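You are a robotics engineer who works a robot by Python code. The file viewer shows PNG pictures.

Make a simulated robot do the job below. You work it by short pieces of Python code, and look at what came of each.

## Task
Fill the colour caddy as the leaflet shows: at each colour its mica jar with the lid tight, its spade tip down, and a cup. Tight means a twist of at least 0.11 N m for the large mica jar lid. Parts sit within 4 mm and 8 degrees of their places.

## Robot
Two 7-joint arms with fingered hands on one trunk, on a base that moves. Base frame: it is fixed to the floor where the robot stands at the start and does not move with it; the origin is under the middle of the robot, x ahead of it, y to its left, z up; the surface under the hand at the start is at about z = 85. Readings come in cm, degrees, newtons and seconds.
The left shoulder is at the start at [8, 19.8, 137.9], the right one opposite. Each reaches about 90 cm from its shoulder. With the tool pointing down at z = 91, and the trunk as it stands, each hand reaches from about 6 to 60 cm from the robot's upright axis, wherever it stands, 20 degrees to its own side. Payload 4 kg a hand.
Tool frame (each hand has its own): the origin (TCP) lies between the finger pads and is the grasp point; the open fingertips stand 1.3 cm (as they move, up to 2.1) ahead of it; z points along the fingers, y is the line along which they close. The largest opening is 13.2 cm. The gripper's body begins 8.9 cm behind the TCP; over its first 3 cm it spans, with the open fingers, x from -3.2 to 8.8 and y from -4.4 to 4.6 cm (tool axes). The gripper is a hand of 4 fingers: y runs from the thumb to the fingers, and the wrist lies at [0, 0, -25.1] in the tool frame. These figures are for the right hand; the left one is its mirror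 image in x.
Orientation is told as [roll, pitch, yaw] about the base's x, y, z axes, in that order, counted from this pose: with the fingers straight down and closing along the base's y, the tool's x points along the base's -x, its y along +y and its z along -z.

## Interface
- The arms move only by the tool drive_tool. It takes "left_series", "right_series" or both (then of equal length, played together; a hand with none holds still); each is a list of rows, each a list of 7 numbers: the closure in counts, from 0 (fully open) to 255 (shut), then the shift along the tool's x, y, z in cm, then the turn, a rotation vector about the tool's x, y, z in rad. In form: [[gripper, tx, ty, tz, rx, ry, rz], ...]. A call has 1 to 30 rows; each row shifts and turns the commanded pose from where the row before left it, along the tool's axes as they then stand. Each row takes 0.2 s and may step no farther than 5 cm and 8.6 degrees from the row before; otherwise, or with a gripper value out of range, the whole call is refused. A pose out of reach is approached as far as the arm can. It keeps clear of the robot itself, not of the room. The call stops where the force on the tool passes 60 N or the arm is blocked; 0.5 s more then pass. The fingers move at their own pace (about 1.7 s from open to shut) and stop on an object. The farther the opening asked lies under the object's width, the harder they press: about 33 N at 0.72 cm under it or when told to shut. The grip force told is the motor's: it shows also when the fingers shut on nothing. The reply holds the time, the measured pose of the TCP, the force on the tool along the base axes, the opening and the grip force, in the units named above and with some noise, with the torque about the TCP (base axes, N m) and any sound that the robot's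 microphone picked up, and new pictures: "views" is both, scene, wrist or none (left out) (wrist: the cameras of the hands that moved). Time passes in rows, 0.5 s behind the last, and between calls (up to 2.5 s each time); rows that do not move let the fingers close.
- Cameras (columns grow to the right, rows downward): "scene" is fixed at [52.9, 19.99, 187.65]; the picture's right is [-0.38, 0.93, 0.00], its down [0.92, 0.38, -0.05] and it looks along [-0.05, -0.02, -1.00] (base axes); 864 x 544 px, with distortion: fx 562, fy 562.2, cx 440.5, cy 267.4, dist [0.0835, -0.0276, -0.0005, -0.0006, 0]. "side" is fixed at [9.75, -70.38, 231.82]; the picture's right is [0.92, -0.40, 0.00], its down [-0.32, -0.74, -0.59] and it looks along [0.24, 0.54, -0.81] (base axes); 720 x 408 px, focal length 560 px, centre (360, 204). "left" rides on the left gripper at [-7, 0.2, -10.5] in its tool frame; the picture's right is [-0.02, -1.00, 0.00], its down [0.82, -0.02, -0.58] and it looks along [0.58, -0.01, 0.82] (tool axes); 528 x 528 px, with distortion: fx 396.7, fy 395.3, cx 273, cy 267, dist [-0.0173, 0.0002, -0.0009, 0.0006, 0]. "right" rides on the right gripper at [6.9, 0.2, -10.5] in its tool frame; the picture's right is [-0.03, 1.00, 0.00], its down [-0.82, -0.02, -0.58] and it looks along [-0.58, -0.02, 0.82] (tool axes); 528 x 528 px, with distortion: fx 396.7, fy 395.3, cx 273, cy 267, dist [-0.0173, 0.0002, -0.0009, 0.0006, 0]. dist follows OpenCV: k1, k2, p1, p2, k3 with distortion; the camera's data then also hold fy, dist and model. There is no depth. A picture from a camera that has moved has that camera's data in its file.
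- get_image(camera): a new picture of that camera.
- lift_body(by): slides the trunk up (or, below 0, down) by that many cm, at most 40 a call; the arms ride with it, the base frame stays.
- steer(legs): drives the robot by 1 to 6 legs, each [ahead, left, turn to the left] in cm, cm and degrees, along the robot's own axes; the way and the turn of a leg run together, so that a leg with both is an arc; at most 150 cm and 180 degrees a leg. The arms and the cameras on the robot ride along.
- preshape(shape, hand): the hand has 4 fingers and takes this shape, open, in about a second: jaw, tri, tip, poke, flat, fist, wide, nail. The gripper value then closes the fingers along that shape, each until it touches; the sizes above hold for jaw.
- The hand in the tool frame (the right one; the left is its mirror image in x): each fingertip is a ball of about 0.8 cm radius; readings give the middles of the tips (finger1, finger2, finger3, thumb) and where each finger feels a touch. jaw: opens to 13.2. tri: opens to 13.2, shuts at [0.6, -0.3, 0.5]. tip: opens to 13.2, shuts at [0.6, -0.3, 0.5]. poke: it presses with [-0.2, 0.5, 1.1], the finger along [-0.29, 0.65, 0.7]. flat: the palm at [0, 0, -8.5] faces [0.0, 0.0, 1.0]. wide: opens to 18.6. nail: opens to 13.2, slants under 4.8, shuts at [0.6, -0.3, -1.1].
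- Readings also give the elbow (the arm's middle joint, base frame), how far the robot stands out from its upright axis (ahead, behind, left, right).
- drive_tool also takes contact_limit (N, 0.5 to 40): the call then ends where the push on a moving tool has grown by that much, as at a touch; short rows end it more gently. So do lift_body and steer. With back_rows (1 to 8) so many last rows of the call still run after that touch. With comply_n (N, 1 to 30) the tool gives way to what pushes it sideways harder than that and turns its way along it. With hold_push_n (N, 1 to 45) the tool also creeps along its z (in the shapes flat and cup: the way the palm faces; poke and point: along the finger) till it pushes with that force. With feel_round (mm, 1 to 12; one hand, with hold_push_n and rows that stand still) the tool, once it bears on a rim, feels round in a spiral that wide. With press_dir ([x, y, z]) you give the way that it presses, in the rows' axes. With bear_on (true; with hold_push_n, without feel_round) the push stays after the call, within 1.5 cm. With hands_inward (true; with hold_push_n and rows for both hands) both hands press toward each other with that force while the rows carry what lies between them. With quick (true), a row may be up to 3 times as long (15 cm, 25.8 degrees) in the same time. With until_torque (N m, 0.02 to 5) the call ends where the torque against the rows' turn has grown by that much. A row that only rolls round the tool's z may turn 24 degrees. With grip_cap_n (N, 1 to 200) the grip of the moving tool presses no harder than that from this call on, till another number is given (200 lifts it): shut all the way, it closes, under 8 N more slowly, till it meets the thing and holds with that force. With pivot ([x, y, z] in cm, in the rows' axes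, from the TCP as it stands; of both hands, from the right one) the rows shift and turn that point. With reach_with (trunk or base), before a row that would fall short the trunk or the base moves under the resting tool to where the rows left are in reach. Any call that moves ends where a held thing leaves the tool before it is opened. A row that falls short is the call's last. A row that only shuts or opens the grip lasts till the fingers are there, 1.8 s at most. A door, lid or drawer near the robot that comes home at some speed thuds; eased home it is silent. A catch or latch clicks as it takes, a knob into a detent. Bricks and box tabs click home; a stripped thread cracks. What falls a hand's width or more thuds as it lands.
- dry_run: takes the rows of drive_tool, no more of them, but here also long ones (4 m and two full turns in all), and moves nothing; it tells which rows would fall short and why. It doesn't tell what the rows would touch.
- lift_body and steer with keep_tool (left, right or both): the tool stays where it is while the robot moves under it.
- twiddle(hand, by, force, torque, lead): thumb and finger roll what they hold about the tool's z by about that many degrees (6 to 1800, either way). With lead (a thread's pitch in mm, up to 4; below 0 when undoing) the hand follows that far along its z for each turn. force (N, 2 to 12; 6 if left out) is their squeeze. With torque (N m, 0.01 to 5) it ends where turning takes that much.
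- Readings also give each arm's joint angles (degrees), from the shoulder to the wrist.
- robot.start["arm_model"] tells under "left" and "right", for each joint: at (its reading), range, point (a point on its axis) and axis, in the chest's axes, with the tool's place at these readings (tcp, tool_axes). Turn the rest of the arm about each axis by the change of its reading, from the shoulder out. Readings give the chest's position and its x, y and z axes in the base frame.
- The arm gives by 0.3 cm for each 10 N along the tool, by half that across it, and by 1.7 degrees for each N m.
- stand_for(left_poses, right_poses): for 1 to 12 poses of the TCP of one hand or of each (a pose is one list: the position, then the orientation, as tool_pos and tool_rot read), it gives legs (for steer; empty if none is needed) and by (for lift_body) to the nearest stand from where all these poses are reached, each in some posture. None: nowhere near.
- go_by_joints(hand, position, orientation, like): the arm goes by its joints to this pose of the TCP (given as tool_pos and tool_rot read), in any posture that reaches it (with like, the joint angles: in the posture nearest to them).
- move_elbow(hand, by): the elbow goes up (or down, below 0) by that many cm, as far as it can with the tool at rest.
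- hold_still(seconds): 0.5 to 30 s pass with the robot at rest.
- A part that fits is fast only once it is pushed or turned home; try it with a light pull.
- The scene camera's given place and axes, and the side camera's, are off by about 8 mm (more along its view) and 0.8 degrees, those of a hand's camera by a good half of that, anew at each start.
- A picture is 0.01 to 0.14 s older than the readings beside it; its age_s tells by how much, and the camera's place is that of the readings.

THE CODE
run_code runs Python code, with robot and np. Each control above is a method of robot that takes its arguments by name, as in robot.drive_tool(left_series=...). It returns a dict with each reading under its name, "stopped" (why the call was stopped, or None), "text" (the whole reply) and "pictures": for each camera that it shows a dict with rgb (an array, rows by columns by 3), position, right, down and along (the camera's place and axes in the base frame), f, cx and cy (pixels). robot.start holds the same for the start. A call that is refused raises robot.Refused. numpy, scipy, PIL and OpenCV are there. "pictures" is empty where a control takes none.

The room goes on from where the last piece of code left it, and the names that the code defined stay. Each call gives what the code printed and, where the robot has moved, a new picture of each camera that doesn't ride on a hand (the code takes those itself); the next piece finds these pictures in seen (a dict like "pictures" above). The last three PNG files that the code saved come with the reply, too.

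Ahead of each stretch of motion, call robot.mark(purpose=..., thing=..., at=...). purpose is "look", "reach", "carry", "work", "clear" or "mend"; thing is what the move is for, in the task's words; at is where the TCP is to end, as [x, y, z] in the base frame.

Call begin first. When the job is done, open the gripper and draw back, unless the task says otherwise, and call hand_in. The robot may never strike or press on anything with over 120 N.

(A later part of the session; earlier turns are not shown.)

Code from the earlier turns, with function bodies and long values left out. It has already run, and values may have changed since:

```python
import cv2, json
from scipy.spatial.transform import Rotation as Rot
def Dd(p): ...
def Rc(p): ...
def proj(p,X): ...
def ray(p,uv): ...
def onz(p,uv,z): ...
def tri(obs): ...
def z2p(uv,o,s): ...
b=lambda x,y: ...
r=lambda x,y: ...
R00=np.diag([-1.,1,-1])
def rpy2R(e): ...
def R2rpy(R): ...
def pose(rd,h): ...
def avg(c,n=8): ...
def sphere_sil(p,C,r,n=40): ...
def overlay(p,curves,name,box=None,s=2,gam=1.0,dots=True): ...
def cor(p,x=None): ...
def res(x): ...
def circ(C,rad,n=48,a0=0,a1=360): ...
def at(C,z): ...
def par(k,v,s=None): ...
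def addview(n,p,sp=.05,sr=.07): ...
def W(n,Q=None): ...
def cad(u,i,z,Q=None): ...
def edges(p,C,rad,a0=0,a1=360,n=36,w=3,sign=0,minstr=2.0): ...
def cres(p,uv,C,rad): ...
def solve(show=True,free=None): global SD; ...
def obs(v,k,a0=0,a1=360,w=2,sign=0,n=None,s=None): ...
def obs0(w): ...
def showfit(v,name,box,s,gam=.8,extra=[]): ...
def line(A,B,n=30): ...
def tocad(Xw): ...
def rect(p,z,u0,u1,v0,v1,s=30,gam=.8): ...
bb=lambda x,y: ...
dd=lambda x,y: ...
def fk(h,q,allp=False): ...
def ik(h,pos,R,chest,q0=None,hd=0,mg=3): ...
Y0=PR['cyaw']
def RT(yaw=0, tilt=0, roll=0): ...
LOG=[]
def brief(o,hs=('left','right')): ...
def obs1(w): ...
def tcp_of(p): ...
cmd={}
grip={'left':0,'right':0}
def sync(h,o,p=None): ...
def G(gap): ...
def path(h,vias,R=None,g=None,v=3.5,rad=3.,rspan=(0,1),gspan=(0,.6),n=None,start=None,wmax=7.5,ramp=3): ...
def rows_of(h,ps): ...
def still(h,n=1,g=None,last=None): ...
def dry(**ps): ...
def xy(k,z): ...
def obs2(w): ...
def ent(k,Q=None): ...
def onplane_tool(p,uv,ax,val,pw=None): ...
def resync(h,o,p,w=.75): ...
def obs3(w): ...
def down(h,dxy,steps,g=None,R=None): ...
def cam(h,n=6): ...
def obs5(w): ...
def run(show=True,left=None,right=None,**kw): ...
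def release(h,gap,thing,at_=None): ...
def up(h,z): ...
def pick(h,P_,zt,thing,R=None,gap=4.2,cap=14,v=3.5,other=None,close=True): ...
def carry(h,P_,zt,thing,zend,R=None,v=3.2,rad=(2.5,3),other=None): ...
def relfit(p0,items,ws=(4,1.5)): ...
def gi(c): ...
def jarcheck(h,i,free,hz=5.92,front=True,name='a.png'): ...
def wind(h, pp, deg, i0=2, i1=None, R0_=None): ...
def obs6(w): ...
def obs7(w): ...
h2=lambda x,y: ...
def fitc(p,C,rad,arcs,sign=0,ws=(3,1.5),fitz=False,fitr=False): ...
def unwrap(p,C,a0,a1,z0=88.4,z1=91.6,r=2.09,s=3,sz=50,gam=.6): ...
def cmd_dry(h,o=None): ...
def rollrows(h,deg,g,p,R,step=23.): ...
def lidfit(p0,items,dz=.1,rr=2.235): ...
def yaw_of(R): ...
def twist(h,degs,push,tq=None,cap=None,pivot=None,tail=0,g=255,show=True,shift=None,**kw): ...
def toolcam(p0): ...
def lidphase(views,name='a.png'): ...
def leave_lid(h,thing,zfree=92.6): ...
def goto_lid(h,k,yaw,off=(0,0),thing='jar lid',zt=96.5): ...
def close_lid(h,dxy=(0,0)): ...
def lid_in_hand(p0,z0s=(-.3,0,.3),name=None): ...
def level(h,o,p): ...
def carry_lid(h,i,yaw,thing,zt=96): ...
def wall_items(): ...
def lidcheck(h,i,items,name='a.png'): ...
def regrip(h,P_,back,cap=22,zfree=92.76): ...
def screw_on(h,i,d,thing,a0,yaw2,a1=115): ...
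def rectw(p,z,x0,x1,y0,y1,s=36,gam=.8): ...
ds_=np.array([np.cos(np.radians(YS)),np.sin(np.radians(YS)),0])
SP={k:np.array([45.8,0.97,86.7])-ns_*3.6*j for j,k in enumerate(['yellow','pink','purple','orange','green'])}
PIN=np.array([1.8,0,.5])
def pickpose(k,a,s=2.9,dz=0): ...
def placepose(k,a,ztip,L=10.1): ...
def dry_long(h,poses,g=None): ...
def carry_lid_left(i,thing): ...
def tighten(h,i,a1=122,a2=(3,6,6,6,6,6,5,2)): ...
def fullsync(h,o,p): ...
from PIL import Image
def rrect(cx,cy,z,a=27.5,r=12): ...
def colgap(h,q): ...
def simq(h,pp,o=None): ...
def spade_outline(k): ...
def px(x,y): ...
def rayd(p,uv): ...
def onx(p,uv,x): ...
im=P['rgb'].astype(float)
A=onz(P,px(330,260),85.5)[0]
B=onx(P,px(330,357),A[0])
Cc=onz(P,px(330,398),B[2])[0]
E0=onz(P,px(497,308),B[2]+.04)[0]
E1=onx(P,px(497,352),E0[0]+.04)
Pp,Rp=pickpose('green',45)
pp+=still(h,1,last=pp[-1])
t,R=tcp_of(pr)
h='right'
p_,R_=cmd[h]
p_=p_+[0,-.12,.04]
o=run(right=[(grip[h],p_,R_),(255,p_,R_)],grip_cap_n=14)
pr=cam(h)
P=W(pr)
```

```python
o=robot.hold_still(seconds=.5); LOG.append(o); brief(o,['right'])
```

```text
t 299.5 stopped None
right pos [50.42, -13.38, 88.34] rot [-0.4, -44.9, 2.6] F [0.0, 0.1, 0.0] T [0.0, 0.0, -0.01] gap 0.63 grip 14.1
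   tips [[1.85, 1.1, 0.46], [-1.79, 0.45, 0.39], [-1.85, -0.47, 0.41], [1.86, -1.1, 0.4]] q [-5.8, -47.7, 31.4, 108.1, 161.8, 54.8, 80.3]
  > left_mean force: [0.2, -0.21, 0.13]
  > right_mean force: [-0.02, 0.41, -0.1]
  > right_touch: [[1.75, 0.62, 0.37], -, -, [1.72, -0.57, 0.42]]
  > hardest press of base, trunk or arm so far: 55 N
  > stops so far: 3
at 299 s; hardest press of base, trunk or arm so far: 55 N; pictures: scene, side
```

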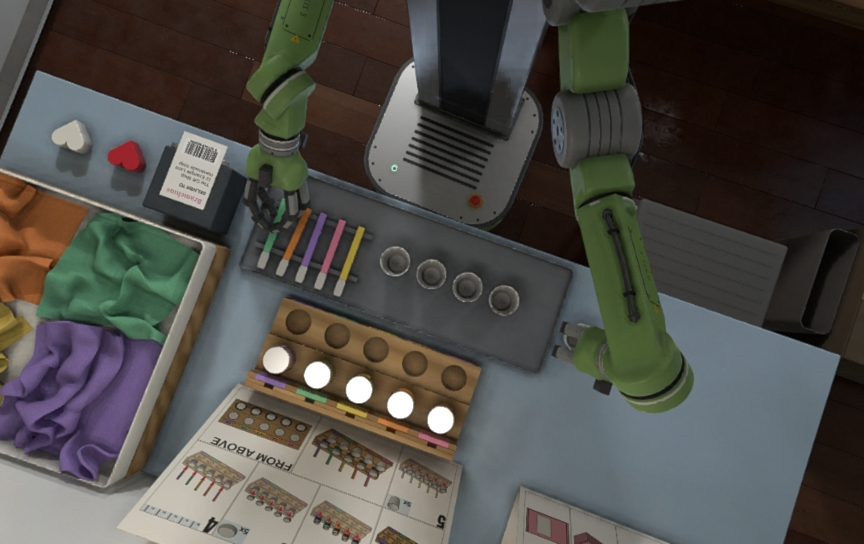

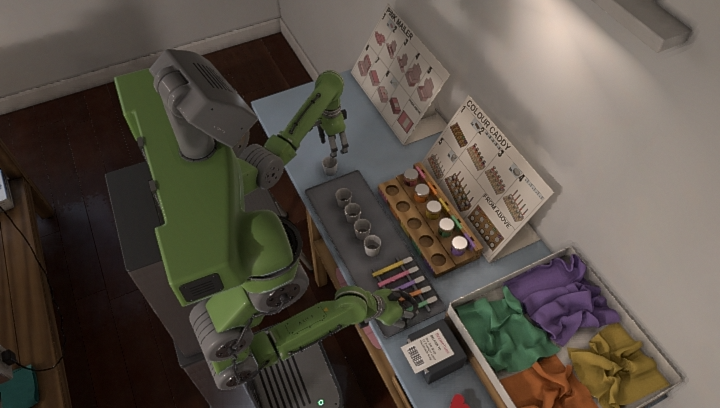

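```python
TIP=PIN+10.1*np.array([-.7071,0,.7071]); END=PIN-2.9*np.array([-.7071,0,.7071])
def spade_path(k,ztip=92.5,N=30,off=(0,0,0)):
    h='right'; p0,R0_=cmd[h]; Pq,Rq=placepose(k,45,ztip); Pq=Pq+np.array(off)
    fw=np.array([np.cos(np.radians(Y0)),np.sin(np.radians(Y0)),0]); hi=np.r_[Pq[:2],Pq[2]+2.2]
    pp=path(h,[p0+[0.3,0,6.5],hi-fw*13+[0,0,0],hi,Pq],n=N,rad=[3,6,1.6],ramp=4)
    w=np.zeros(N); i0,i1=3,N-4; w[i0:i1]=1; w[i0]=w[i1-1]=.5; f=np.cumsum(w)/w.sum()
    Re=Rq@Rot.from_euler('z',180,degrees=True).as_matrix(); rv=Rot.from_matrix(R0_.T@Re).as_rotvec()
    return [(255,p,R0_@Rot.from_rotvec(rv*f[i]).as_matrix()@Rot.from_euler('z',-180*f[i],degrees=True).as_matrix()) for i,(g,p,_) in enumerate(pp)]
pp=spade_path('green'); _=simq('right',pp)
for (g,p,R),r in zip(pp,rows_of('right',pp)): print(np.round(p,1),'tip',np.round(p+R@TIP,1),round(np.linalg.norm(r[1:4]),1),round(np.degrees(np.linalg.norm(r[4:])),1))
print(robot.dry_run(right_series=rows_of('right',pp))['text'])
pr=cam('right'); G0=pr; q=toolcam(pr)
def blade(T,ax,wd,th):
    return [line(T+wd*s*.7,T+wd*s*.7-ax*3,8) for s in (-1,1)]+[line(T+wd*.7+th*t,T-wd*.7+th*t,6) for t in (-.15,.15)]
Rt=R00@np.eye(3)
overlay(pr,[],'a.png',(200,130,340,300),6,.7)
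```

```text
right end q [-26.  18.  12.  86. 137.  90. -95.] max err 0.01 min column gap 4.3 q range [-32. -28.  -5.  86. 126.  61. -98.] [ -5.  18.  17. 136. 161. 105.  77.]
[ 50.5 -13.4  88.8] tip [ 59.7 -13.   87.2] 0.4 0.0
[ 50.5 -13.4  89.6] tip [ 59.7 -13.   88. ] 0.8 0.0
[ 50.6 -13.4  90.8] tip [ 59.8 -13.   89.1] 1.2 0.0
[ 50.7 -13.4  92.3] tip [ 59.8 -12.6  90.7] 1.6 4.1
[ 50.9 -13.1  93.8] tip [ 59.9 -11.6  92.1] 1.6 8.2
[ 51.4 -12.4  95.1] tip [ 60.2 -10.1  93.2] 1.5 8.2
[ 52.1 -11.3  96. ] tip [60.7 -8.3 93.9] 1.6 8.2
[ 52.8 -10.   96.6] tip [61.1 -6.5 94.2] 1.6 8.2
[53.5 -8.8 97.2] tip [61.4 -4.7 94.5] 1.6 8.2
[54.3 -7.6 97.8] tip [61.8 -3.  94.7] 1.6 8.2
[55.  -6.4 98.4] tip [62.  -1.4 94.9] 1.6 8.2
[55.8 -5.1 99.1] tip [62.3  0.2 95. ] 1.6 8.2
[56.5 -3.9 99.7] tip [62.5  1.6 95.1] 1.6 8.2
[ 57.2  -2.7 100.3] tip [62.7  2.9 95.2] 1.6 8.2
[ 58.   -1.5 100.9] tip [62.9  4.1 95.2] 1.6 8.2
[ 58.7  -0.2 101.5] tip [63.1  5.2 95.3] 1.6 8.2
[ 59.6   0.9 102.1] tip [63.4  6.1 95.4] 1.6 8.2
[ 60.6   2.  102.7] tip [63.9  6.9 95.4] 1.6 8.2
[ 61.7   2.9 103.1] tip [64.7  7.4 95.4] 1.6 8.2
[ 63.1   3.7 103.5] tip [65.6  7.6 95.4] 1.6 8.2
[ 64.5   4.2 103.7] tip [66.7  7.5 95.3] 1.6 8.2
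[ 66.    4.6 103.8] tip [68.   7.2 95.1] 1.6 8.2
[ 67.6   4.7 103.9] tip [69.3  6.7 94.9] 1.6 8.2
[ 69.1   4.8 103.9] tip [70.8  6.  94.8] 1.6 8.2
[ 70.7   4.9 103.9] tip [72.3  5.3 94.7] 1.6 8.2
[ 72.2   4.9 103.9] tip [73.9  5.  94.7] 1.6 4.1
[ 73.8   5.  103.7] tip [75.4  5.1 94.5] 1.5 0.0
[ 74.5   5.  102.8] tip [76.1  5.1 93.7] 1.1 0.0
[ 74.5   5.  102.1] tip [76.2  5.1 92.9] 0.8 0.0
[ 74.5   5.  101.7] tip [76.2  5.1 92.5] 0.4 0.0
every row is in reach
right fingertips at the last pose, as now bent (base frame): [[76.1, 4.0, 102.6], [73.6, 4.5, 100.1], [73.5, 5.5, 100.1], [76.0, 6.2, 102.6]]
right cam tcp [ 50.41 -13.41  88.3 ] [ -0.48 -44.91   2.62]
at 299 s; hardest press of base, trunk or arm so far: 55 N; pictures: scene, side, a.png
```

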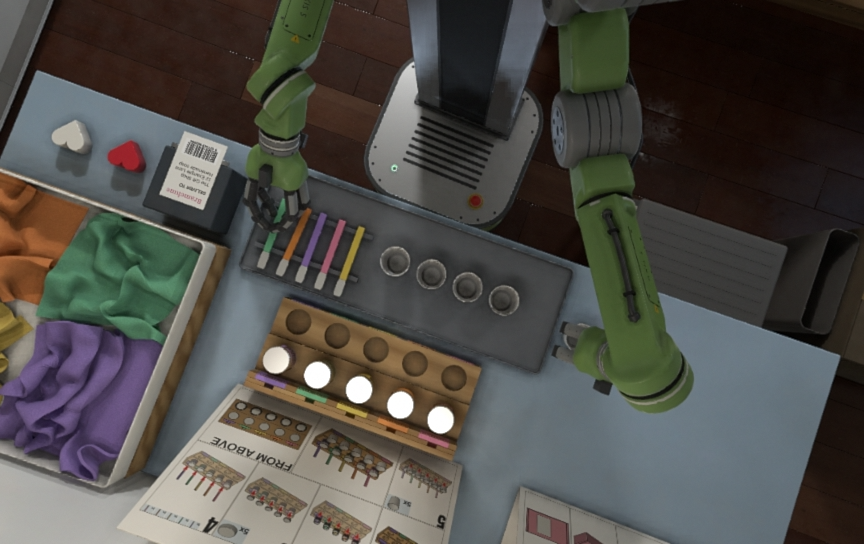

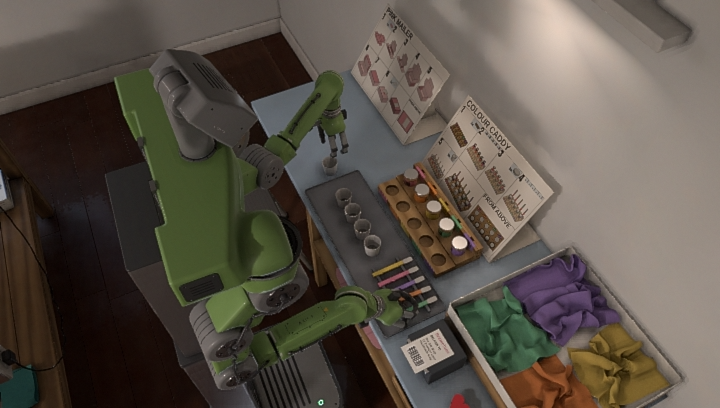

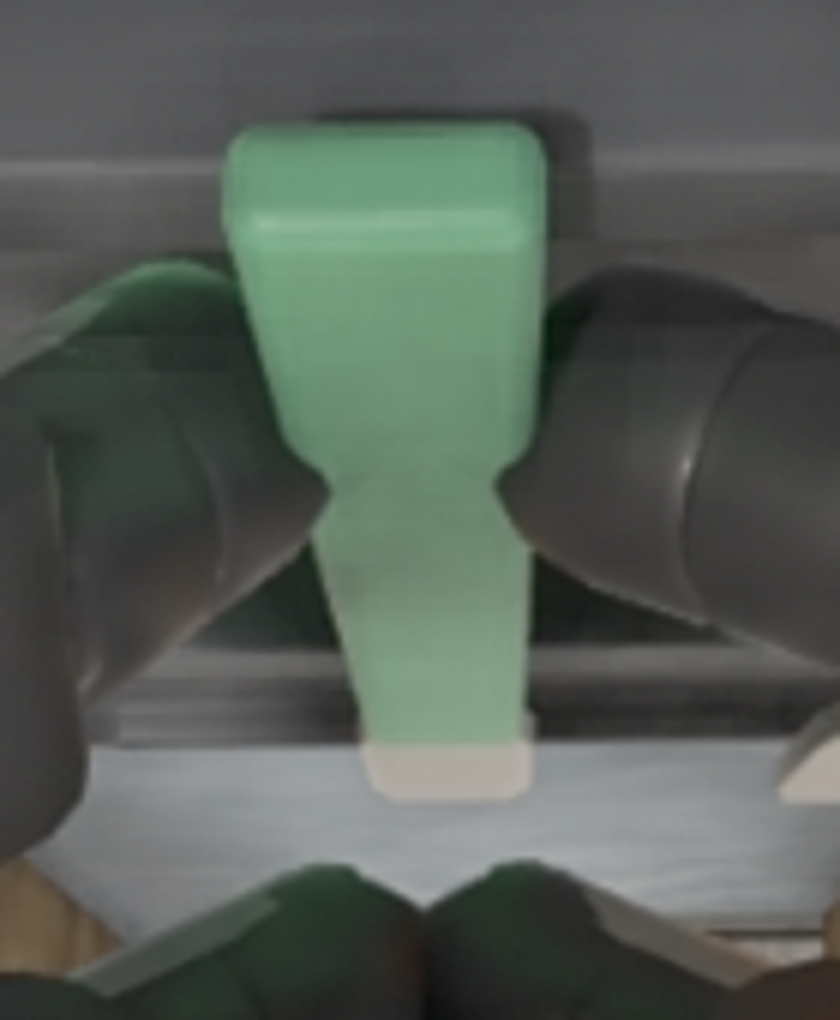

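```python
robot.mark(purpose='carry',thing='green spade',at=list(placepose('green',45,87.3)[0]))
o=run(right=pp); print(colgap('right',o['right_joint angles']))
pr=cam('right'); H0=pr; P=W(pr); t,R=tcp_of(pr)
def slot(i,z=91.38): return [line(cad(u,i-.81/7.21,z),cad(u,i+.81/7.21,z),6) for u in (4.17,4.83)]
T=t+R@TIP; print('tip nominal',T,tocad(T))
overlay(P,slot(1)+slot(0)+slot(2),'a.png',None,2,.7)
overlay(P,slot(1),'b.png',(220,210,330,310),9,.7)
```

```text
right rows 30 err [-0.1   0.03 -0.08] [ 0.21  0.11 -0.18]
t 306.6 stopped None
right pos [74.44, 5.06, 101.6] rot [-0.3, 44.9, -177.8] F [-0.2, -0.3, -0.2] T [-0.01, 0.0, -0.01] gap 0.62 grip 13.5
   tips [[1.85, 1.1, 0.46], [-1.79, 0.45, 0.39], [-1.85, -0.47, 0.41], [1.86, -1.1, 0.4]] q [-25.9, -2.6, 57.4, 52.8, 140.3, 77.9, -87.4]
  > right_touch: [[1.76, 0.54, 0.32], -, -, [1.8, -0.6, 0.37]]
  > right joints allow a turn about the tool's z of: [260.0, -90.0]
  > hardest press of base, trunk or arm so far: 55 N
  > stops so far: 3
9.9
right cam tcp [ 74.43   5.01 101.57] [  -0.31   44.98 -177.65]
tip nominal [76.05  5.12 92.39] [[ 4.39 -7.19 92.39]]
at 307 s; hardest press of base, trunk or arm so far: 55 N; pictures: scene, side, a.png, b.png
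```

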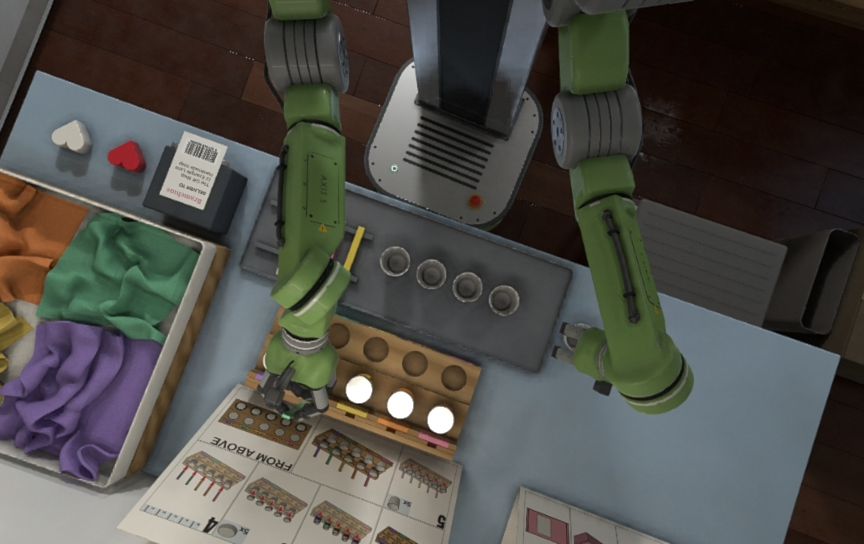

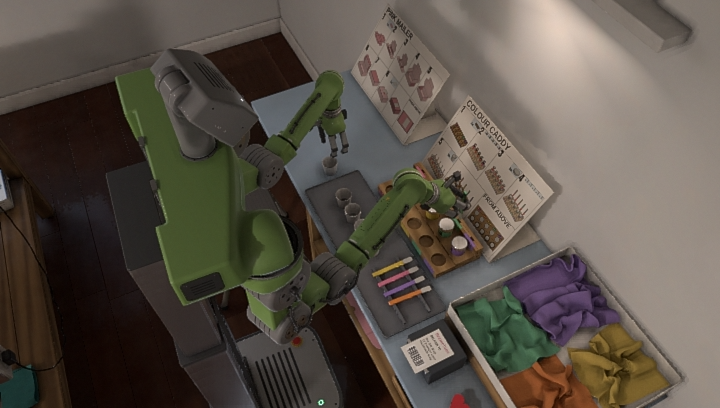

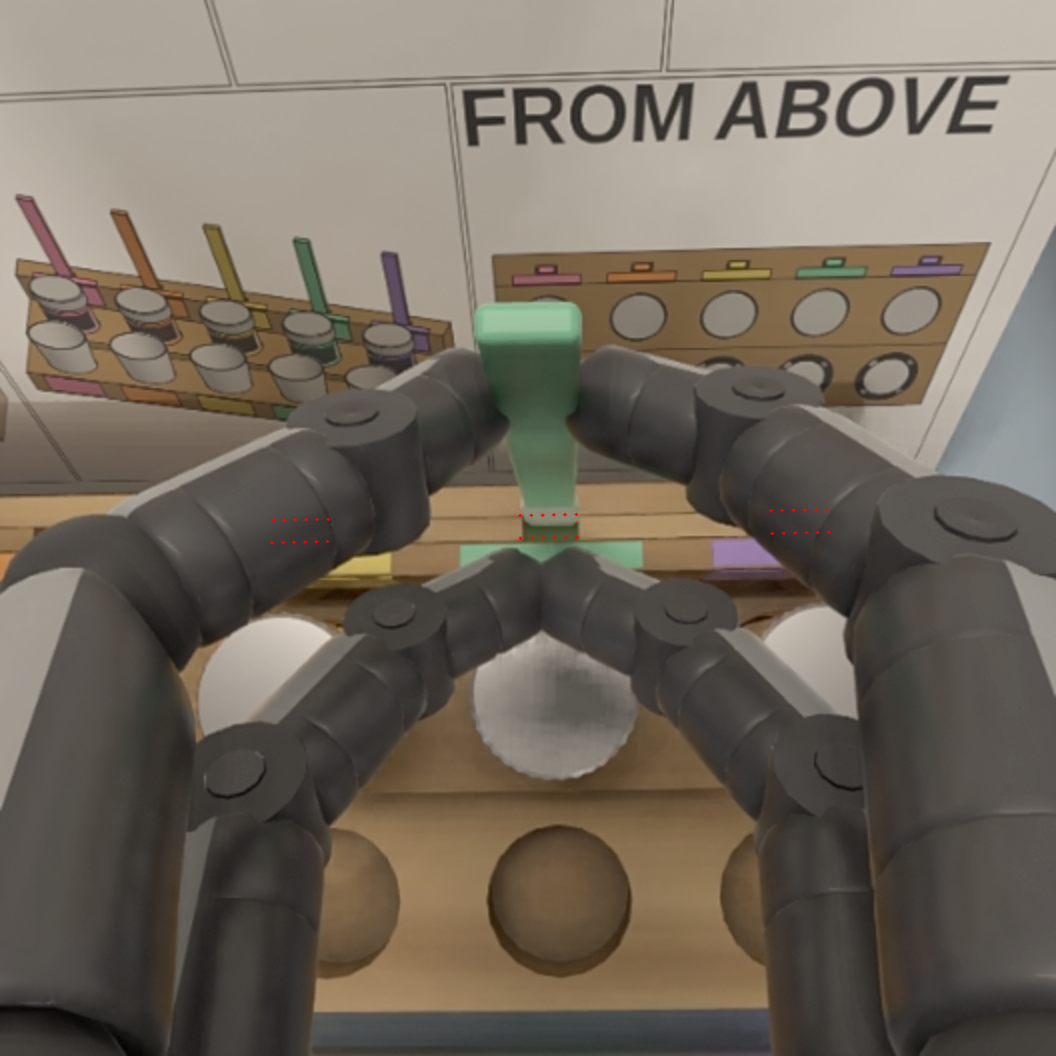

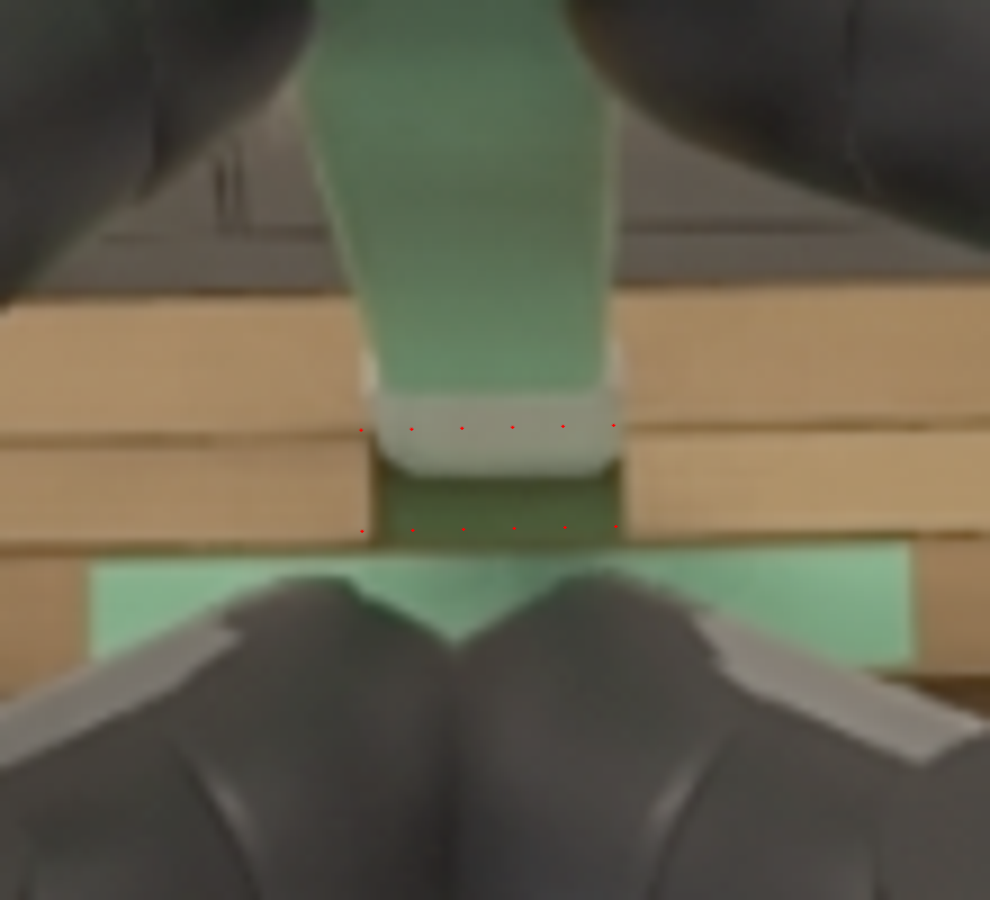

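```python
def b2p(x,y,box=(220,210),s=9): return np.array([box[0]+(x+.5)/s-.5,box[1]+(y+.5)/s-.5])
def tipslot(P,zt,tl,tr,tn,sl,sr,sn,sf,th=.36,box=(220,210),s=9):
    f=lambda xy_,z: tocad(onz(P,b2p(*xy_,box,s),z)[0])[0]
    a,b,c=f(tl,zt+.8),f(tr,zt+.8),f(tn,zt); A,B,C_,D=[f(x,91.38) for x in (sl,sr,sn,sf)]
    print('blade w',a[1]-b[1],'mid v',(a[1]+b[1])/2,'near u',c[0],'| slot w',A[1]-B[1],'mid v',(A[1]+B[1])/2,'u',C_[0],D[0])
    du=(C_[0]+D[0])/2-(c[0]+th/2); dv=(A[1]+B[1])/2-(a[1]+b[1])/2; print('move u,v',du,dv); return du,dv
g=H0['rgb'].astype(float).mean(2)
print(np.round(g[255:275,268:283].mean(1)))
print(np.round(g[257:260,256:294].mean(0))); print(np.round(g[265:269,256:294].mean(0)))
du,dv=tipslot(P,92.39,(380,450),(620,450),(500,477),(372,520),(624,520),(500,547),(500,430))
pin=t+R@PIN; print(tocad(pin),tocad(P['position']))
print(tocad(onz(P,b2p(495,392),92.39+3)[0]), tocad(onz(P,b2p(495,340),92.39+3)[0]))
```

```text
[100. 100. 100.  99.  99.  94.  85.  68.  35.  33.  37.  40.  42.  43.  44.  43.  55.  72.  76.  73.]
[ 80.  79.  78.  78.  73.  62.  88.  96.  95.  95.  98. 100. 100. 100.  98.  99.  98.  99.  99.  99. 100. 100. 100. 100.  99. 100. 100. 100. 101.  99.  98.
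  97.  95.  91.  93.  93.  93.  93.]
[ 97.  96.  97.  99.  95.  53.  36.  37.  40.  41.  40.  40.  40.  40.  40.  40.  40.  40.  40.  41.  41.  41.  41.  41.  42.  42.  42.  42.  42.  42.  42.
  41.  44.  71.  97. 100.  98. 100.]
blade w 1.4126010188094575 mid v -7.309701754034705 near u 4.315739182381685 | slot w 1.6079189854267462 mid v -7.266087841630489 u 4.047758955910432 4.8102508595963975
move u,v -0.06673427462826975 0.04361391240421675
[[  4.39  -7.23 102.49]] [[  0.34  -7.58 113.83]]
[[ 4.22 -7.32 95.39]] [[ 4.5  -7.32 95.39]]
at 307 s; hardest press of base, trunk or arm so far: 55 N; pictures: none, as the robot has not moved
```

```python
FW=np.array([np.cos(np.radians(Y0)),np.sin(np.radians(Y0))]); LF=np.array([-FW[1],FW[0]])
def insert(du,dv,steps,lim=2.5):
    h='right'; z0=cmd[h][0][2]
    o=run(right=down(h,FW*du+LF*dv,steps),contact_limit=lim)
    pr=cam(h); t,R=tcp_of(pr); print('went down',z0-cmd[h][0][2],'tip nominal',tocad(t+R@TIP),tocad(pose(o,h)[0]+R@TIP))
    return o,pr
o,pr=insert(-.04,.04,[.3,.35,.3,.3,.45,.5,.5,.5,.5,.5,.4,.25,.2,.15,.15,.15,.15,.15])
overlay(W(pr),slot(1),'a.png',(170,130,380,340),4.5,.7)
```

```text
right rows 18 err [-0.04 -0.02 -0.07] [0.35 0.12 0.06]
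t 311.5 stopped None
right pos [74.46, 5.05, 95.81] rot [-0.5, 44.9, -177.7] F [0.0, -0.2, 0.2] T [0.0, -0.02, -0.03] gap 0.6 grip 13.9
   tips [[1.78, 1.27, 0.4], [-1.79, 0.45, 0.39], [-1.85, -0.47, 0.41], [1.86, -1.1, 0.4]] q [-25.9, -1.5, 50.4, 50.9, 142.1, 68.7, -81.5]
  > right_touch: [[1.85, 0.76, 0.35], -, -, [1.79, -0.52, 0.45]]
  > right joints allow a turn about the tool's z of: [260.0, -100.0]
  > hardest press of base, trunk or arm so far: 55 N
  > stops so far: 3
right cam tcp [74.42  5.1  95.8 ] [  -0.31   44.96 -177.69]
went down 5.800000000000026 tip nominal [[ 4.38 -7.1  86.62]] [[ 4.42 -7.15 86.63]]
at 311 s; hardest press of base, trunk or arm so far: 55 N; pictures: scene, side, a.png
```

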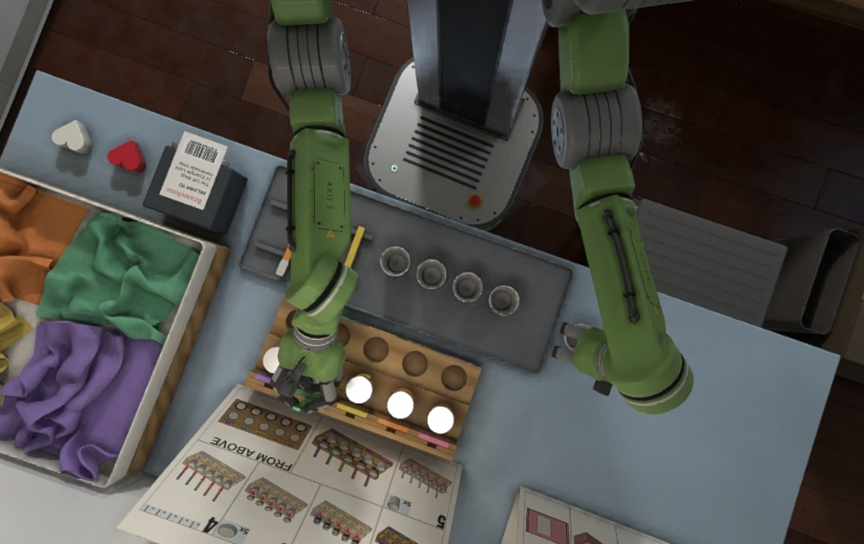

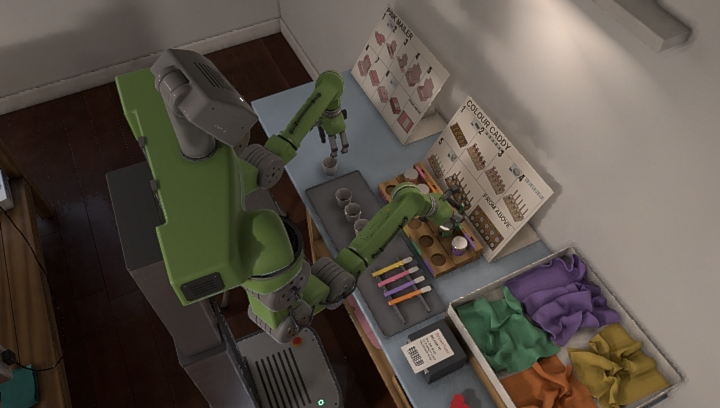

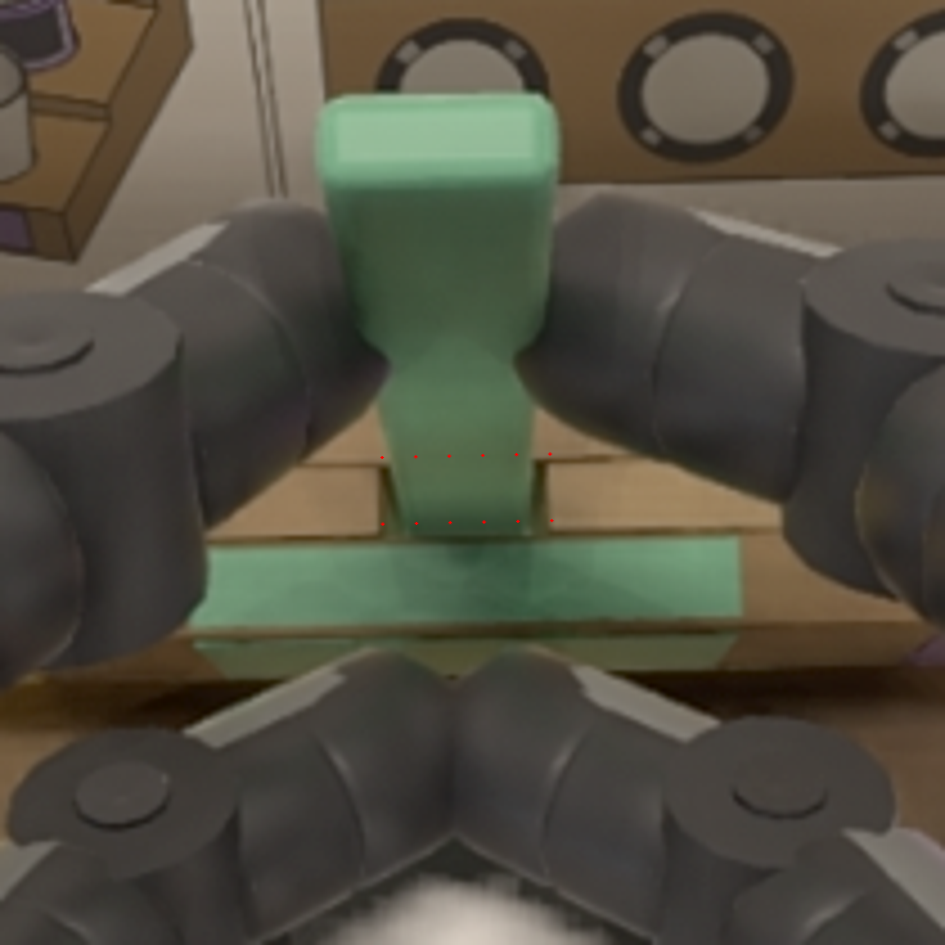

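```python
o,pr=insert(0,0,[.12]*6,2)
overlay(W(pr),slot(1),'a.png',(170,130,380,340),4.5,.7)
```

```text
right rows 6 err [ 0.02  0.12 -0.  ] [ 0.27  0.06 -0.12]
t 313.4 stopped stopped in row 6 (right hand): the force on the tool changed by as much as was asked; the commanded pose now lies on the row's line, as far along as the tool got
right pos [74.53, 5.12, 95.45] rot [-0.4, 44.9, -177.8] F [1.3, -0.4, 0.6] T [0.0, -0.02, -0.01] gap 0.6 grip 13.8
   tips [[1.78, 1.27, 0.4], [-1.79, 0.45, 0.39], [-1.85, -0.47, 0.41], [1.86, -1.1, 0.4]] q [-26.0, -1.2, 49.6, 50.5, 142.1, 67.9, -80.8]
  > right_touch: [[1.81, 0.69, 0.42], -, -, [1.8, -0.52, 0.44]]
  > right joints allow a turn about the tool's z of: [260.0, -100.0]
  > hardest press of base, trunk or arm so far: 55 N
  > stops so far: 3
  > stopped in row 6 (right hand): the force on the tool changed by as much as was asked; the commanded pose now lies on the row's line, as far along as the tool got
right cam tcp [74.5   5.25 95.25] [  -0.37   45.   -177.8 ]
went down 0.52800000000002 tip nominal [[ 4.47 -6.94 86.07]] [[ 4.5  -7.08 86.27]]
at 313 s; hardest press of base, trunk or arm so far: 55 N; pictures: scene, side, a.png
```

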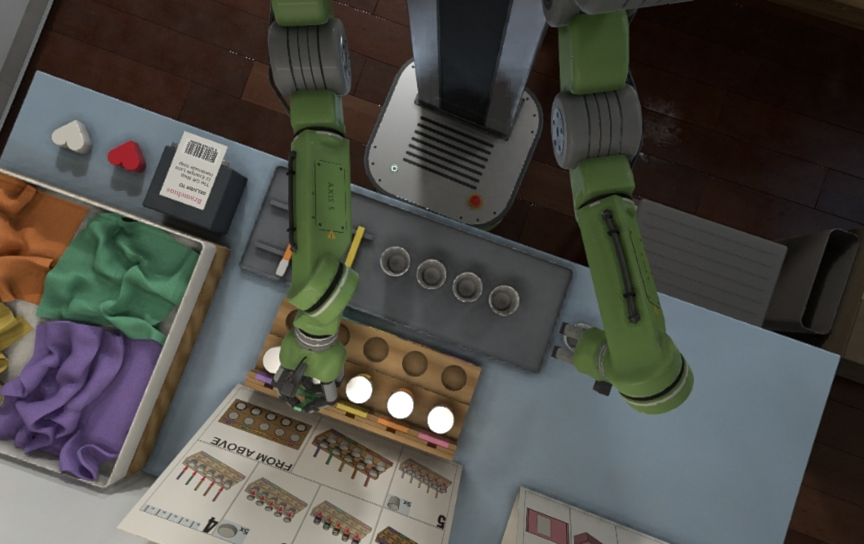

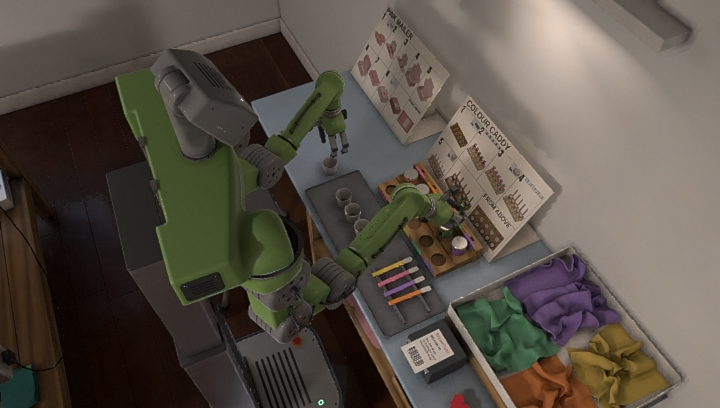

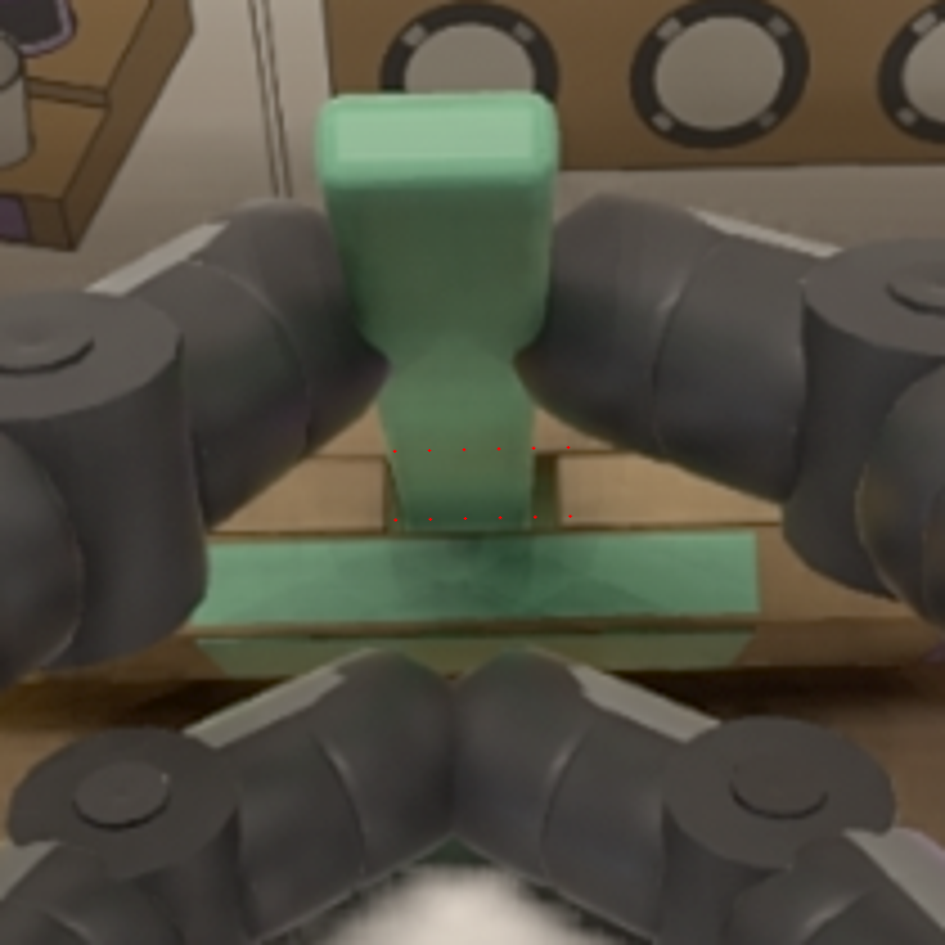

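```python
def back_path(k,N=27,gap=1.9,dy=-.15):
    h='right'; p0,R0_=cmd[h]; Pp,Rp=pickpose(k,45,2.85); Pp=Pp+[0,dy,1.35]; fw=np.r_[FW,0]
    pp=path(h,[p0-fw*4+[0,0,3.6],Pp+[5,1.5,8.0],Pp+[0,0,3.5],Pp],n=N,rad=[2,6,2],ramp=4)
    w=np.zeros(N); i0,i1=3,N-1; w[i0:i1]=1; w[i0]=w[i1-1]=.5; f=np.cumsum(w)/w.sum()
    Re=Rp@Rot.from_euler('z',-180,degrees=True).as_matrix(); rv=Rot.from_matrix(R0_.T@Re).as_rotvec()
    return [(G(gap),p,R0_@Rot.from_rotvec(rv*f[i]).as_matrix()@Rot.from_euler('z',180*f[i],degrees=True).as_matrix()) for i,(g,p,_) in enumerate(pp)],Pp
HP=np.array([[sx*1.8,sy*y,z] for sx in (-1,1) for sy in (-1,1) for y,z in ((1.8,.5),(3.1,-1.4))])
pp,Ph=back_path('orange'); _=simq('right',pp)
for (g,p,R),r in zip(pp,rows_of('right',pp)): X=p+HP@R.T; print(np.round(p,1),'low',round(X[:,2].min()-.9,1),'far u',round(tocad(X)[:,0].max()+.9,1),round(np.linalg.norm(r[1:4]),1),round(np.degrees(np.linalg.norm(r[4:])),1))
print(robot.dry_run(right_series=rows_of('right',pp))['text'])
```

```text
right end q [-17. -48.  32. 109. 151.  59.  93.] max err 0.01 min column gap 6.8 q range [-28. -50.  32.  51. 139.  59. -82.] [-17.  -2.  57. 112. 151.  80.  93.]
[74.2  5.1 95.6] low 93.1 far u 5.1 0.4 0.0
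[73.7  5.  96.1] low 93.6 far u 4.5 0.7 0.0
[72.9  5.  96.8] low 94.3 far u 3.7 1.1 0.0
[71.8  4.9 97.8] low 95.2 far u 2.7 1.5 4.1
[70.6  4.6 98.5] low 95.8 far u 1.7 1.4 8.2
[69.4  3.9 98.8] low 95.9 far u 0.6 1.4 8.2
[68.3  3.  98.8] low 95.8 far u -0.5 1.5 8.2
[67.2  2.  98.7] low 95.6 far u -1.6 1.5 8.2
[66.1  1.  98.6] low 95.5 far u -2.7 1.5 8.2
[65.   0.1 98.5] low 95.5 far u -3.9 1.5 8.2
[63.9 -0.9 98.4] low 95.4 far u -5.1 1.5 8.2
[62.8 -1.8 98.3] low 95.4 far u -6.3 1.5 8.2
[61.7 -2.8 98.2] low 95.4 far u -7.6 1.5 8.2
[60.6 -3.7 98.1] low 95.5 far u -8.9 1.5 8.2
[59.5 -4.7 98. ] low 95.4 far u -10.0 1.5 8.2
[58.3 -5.6 97.9] low 95.1 far u -11.0 1.5 8.2
[57.2 -6.5 97.6] low 94.8 far u -12.1 1.5 8.2
[56.1 -7.3 97.3] low 94.3 far u -13.2 1.5 8.2
[54.9 -8.1 96.8] low 93.8 far u -14.3 1.5 8.2
[53.7 -8.7 96.2] low 93.1 far u -15.5 1.5 8.2
[52.6 -9.1 95.3] low 92.3 far u -16.6 1.5 8.2
[51.6 -9.4 94.4] low 91.4 far u -17.7 1.5 8.2
[50.7 -9.7 93.2] low 90.4 far u -18.7 1.5 8.2
[50.3 -9.8 91.9] low 89.1 far u -19.3 1.5 8.2
[50.2 -9.8 90.8] low 88.2 far u -19.5 1.1 8.2
[50.2 -9.8 90. ] low 87.5 far u -19.5 0.7 4.1
[50.2 -9.8 89.7] low 87.1 far u -19.5 0.4 0.0
every row is in reach
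right fingertips at the last pose, as now bent (base frame): [[49.2, -8.6, 88.1], [51.8, -9.2, 90.6], [51.8, -10.2, 90.6], [49.3, -10.9, 88.1]]
at 313 s; hardest press of base, trunk or arm so far: 55 N; pictures: scene, side
```

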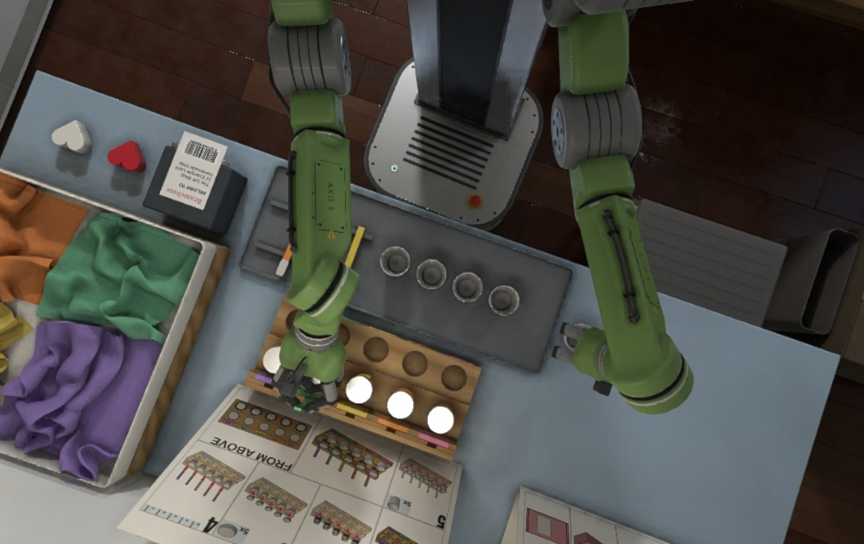

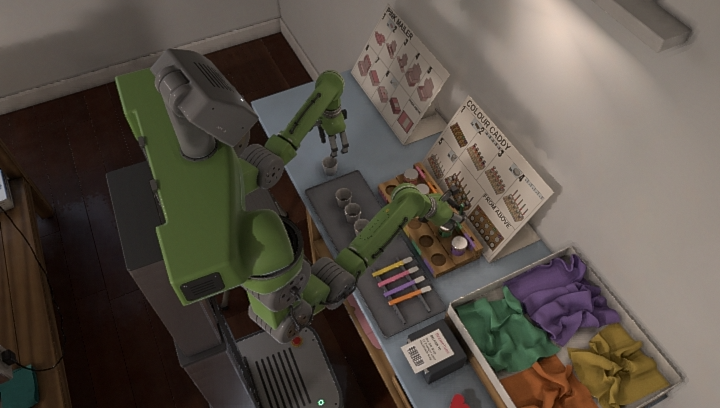

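```python
def fit_spade(P,k,name='a.png'):
    # side edges of the handle's top face, from colour contrast across it
    e=SP[k]; n_=np.array([-ds_[1],ds_[0],0]); im=cv2.GaussianBlur(P['rgb'].astype(np.float32),(0,0),.6); S=[];V=[]
    for s in np.r_[np.arange(.4,2.1,.4),np.arange(7,9.8,.5)]:
        vs=np.linspace(-1.15,1.15,93); X=e+ds_*s+vs[:,None]*n_+[0,0,.12]; uv=proj(P,X).astype(np.float32)
        c=cv2.remap(im,uv[:,0][None],uv[:,1][None],cv2.INTER_LINEAR)[0]; sat=c.max(1)-c.min(1); m=sat[40:53].mean(); on=np.where(sat>m*.55)[0]
        if len(on)<25: continue
        w=vs[on[-1]]-vs[on[0]]
        if 1.0<w<1.45: S.append(s); V.append((vs[on[-1]]+vs[on[0]])/2)
    a,b=np.polyfit(S,V,1); print('spade',k,'n',len(S),'v at pinch',round(b+a*2.85,3),'turn',round(np.degrees(a),2),np.round(V,2))
    overlay(P,spade_outline(k),name,(130,40,420,300),3.6,.7)
    return b+a*2.85,np.degrees(a)
def leave_spade(k0,k1):
    h='right'; o=release(h,1.9,k0+' spade',cmd[h][0]+[-4,0,3.6]); print(o['stopped'],o['right_fingertips'],o.get('right_touch'))
    pp,Ph=back_path(k1); txt=robot.dry_run(right_series=rows_of(h,pp))['text']
    if 'every row' not in txt: print(txt); return
    robot.mark(purpose='reach',thing=k1+' spade',at=list(Ph-[0,0,1.25]))
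    o=run(right=pp); pr=cam(h); P=W(pr); t,R=tcp_of(pr); print('pin',t+R@PIN)
    return pr,fit_spade(P,k1)
pr,(v_,a_)=leave_spade('green','orange')
```

```text
None [[1.8, 1.87, 0.48], [-1.77, 1.58, 0.5], [-1.77, -1.57, 0.49], [1.82, -1.87, 0.6]] None
right rows 27 err [-0.11 -0.05  0.06] [-0.07 -0.1  -0.02]
t 320.5 stopped None
right pos [50.14, -9.88, 89.74] rot [-0.1, -45.1, 2.6] F [-0.4, 0.5, -0.5] T [0.01, -0.01, 0.01] gap 1.95 grip 0.1
   tips [[1.82, 1.72, 0.51], [-1.75, 1.67, 0.48], [-1.74, -1.66, 0.43], [1.82, -1.87, 0.6]] q [-16.9, -46.9, 30.7, 110.6, 150.9, 59.5, 92.7]
  > right joints allow a turn about the tool's z of: [80.0, -270.0]
  > hardest press of base, trunk or arm so far: 55 N
  > stops so far: 3
right cam tcp [50.21 -9.91 89.72] [ -0.04 -45.02   2.53]
pin [49.29 -9.95 88.09]
spade orange n 11 v at pinch 0.475 turn -3.03 [0.59 0.57 0.56 0.55 0.54 0.26 0.24 0.21 0.18 0.14 0.11]
at 320 s; hardest press of base, trunk or arm so far: 55 N; pictures: scene, side, a.png
```

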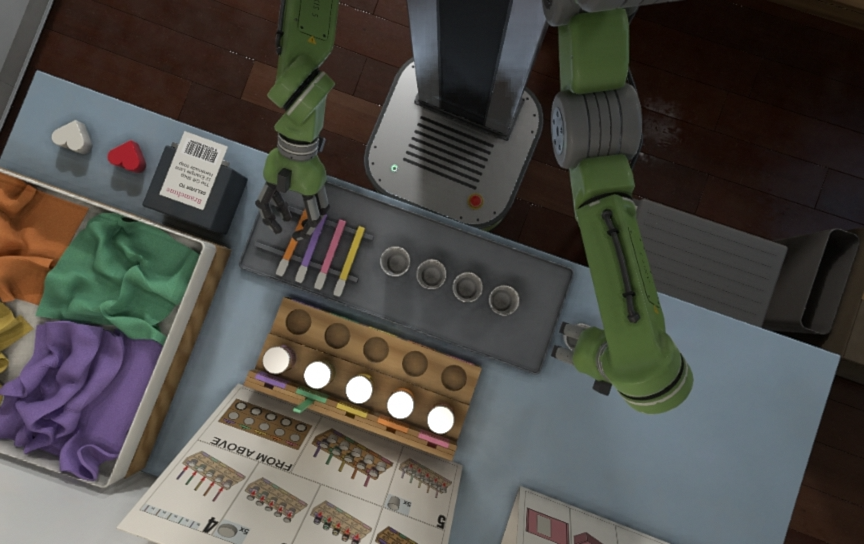

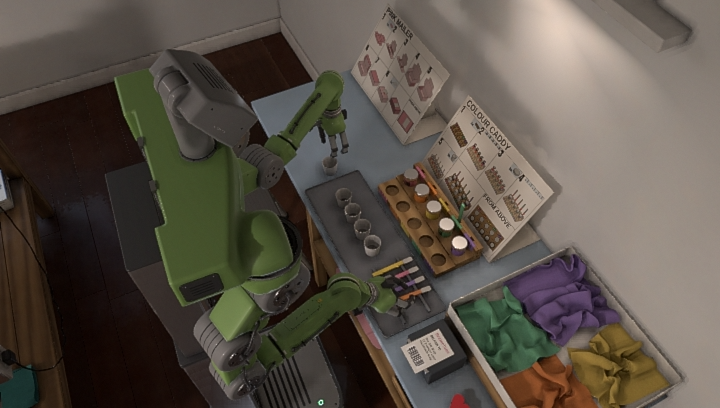

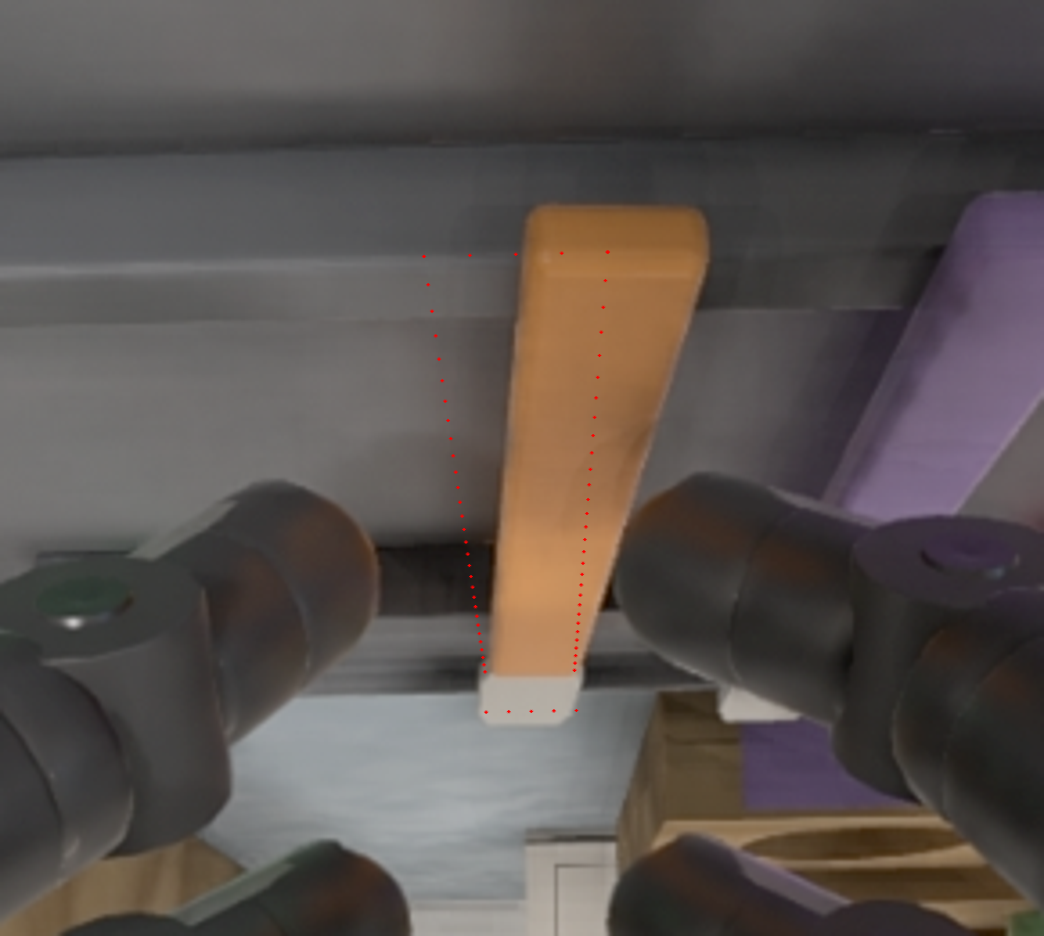

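```python
def pinch(k,pr,v,vend=-.15,gap=1.5,dz=0):
    h='right'; t,R=tcp_of(pr); n_=np.array([-ds_[1],ds_[0],0]); p0,R0_=cmd[h]
    pin=t+R@PIN; vp=(pin-SP[k])@n_; sp=(pin-SP[k])@ds_
    zp=(pin[2]+(pose(LOG[-1],h)[0]+R@PIN)[2]+(p0+R0_@PIN)[2]-.05)/3
    f=lambda vv,zz: p0+n_*(vv-vp)+ds_*(2.85-sp)+[0,0,86.74+dz+zz-zp]
    v0=v-.06; g=G(gap)
    pts=[f(v0,1.3),f(v0,1.0),f(v0,.68),f(v0+(vend-v0)*.4,.45),f(v0+(vend-v0)*.8,.22),f(vend,0),f(vend,0)]
    if abs(v0-vp)<.25: pts=pts[1:]
    o=run(right=[(g,p,R0_) for p in pts],contact_limit=3)
    if o['stopped']: return None
    q0=gi(h)
    p_=cmd[h][0]+n_*.08
    o=run(right=[(255,p_,R0_),(255,p_,R0_),(255,p_,R0_),(255,p_,R0_)],grip_cap_n=14)
    q1=cam(h); Image.fromarray(np.hstack([overlay(q,[],None,(190,120,370,300),4,.7) for q in (q0,q1)])).save('a.png')
    return q1
q1=pinch('orange',pr,v_)
```

```text
right rows 7 err [-0.   -0.02  0.05] [-0.07 -0.1  -0.02]
t 322.5 stopped None
right pos [50.29, -9.77, 88.4] rot [-0.1, -45.1, 2.6] F [-0.3, -0.5, 0.0] T [0.02, 0.01, 0.07] gap 1.58 grip 0.1
   tips [[1.86, 1.59, 0.5], [-1.82, 1.48, 0.56], [-1.81, -1.5, 0.54], [1.79, -1.56, 0.46]] q [-17.1, -45.8, 29.4, 108.9, 151.1, 57.4, 94.1]
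  > right joints allow a turn about the tool's z of: [80.0, -270.0]
  > hardest press of base, trunk or arm so far: 55 N
  > stops so far: 3
right rows 4 err [-0.04  0.12  0.  ] [-0.07 -0.1  -0.02]
t 324.0 stopped None
right pos [50.25, -9.55, 88.35] rot [-0.1, -45.1, 2.6] F [0.2, -0.1, 1.0] T [0.01, 0.03, 0.05] gap 0.4 grip 6.3
   tips [[1.76, 1.17, 0.44], [-1.75, 0.52, 0.45], [-1.88, -0.67, 0.54], [1.78, -1.18, 0.45]] q [-17.5, -45.6, 29.4, 108.8, 150.7, 57.5, 94.6]
  > left_mean force: [-0.06, 0.17, 0.13]
  > right_mean force: [0.11, -0.06, 1.28]
  > right_touch: [[1.82, 0.58, 0.6], -, -, [1.8, -0.56, 0.49]]
  > right joints allow a turn about the tool's z of: [80.0, -270.0]
  > hardest press of base, trunk or arm so far: 55 N
  > stops so far: 3
right cam tcp [50.35 -9.54 88.3 ] [  0.03 -44.93   2.6 ]
at 324 s; hardest press of base, trunk or arm so far: 55 N; pictures: scene, side, a.png
```

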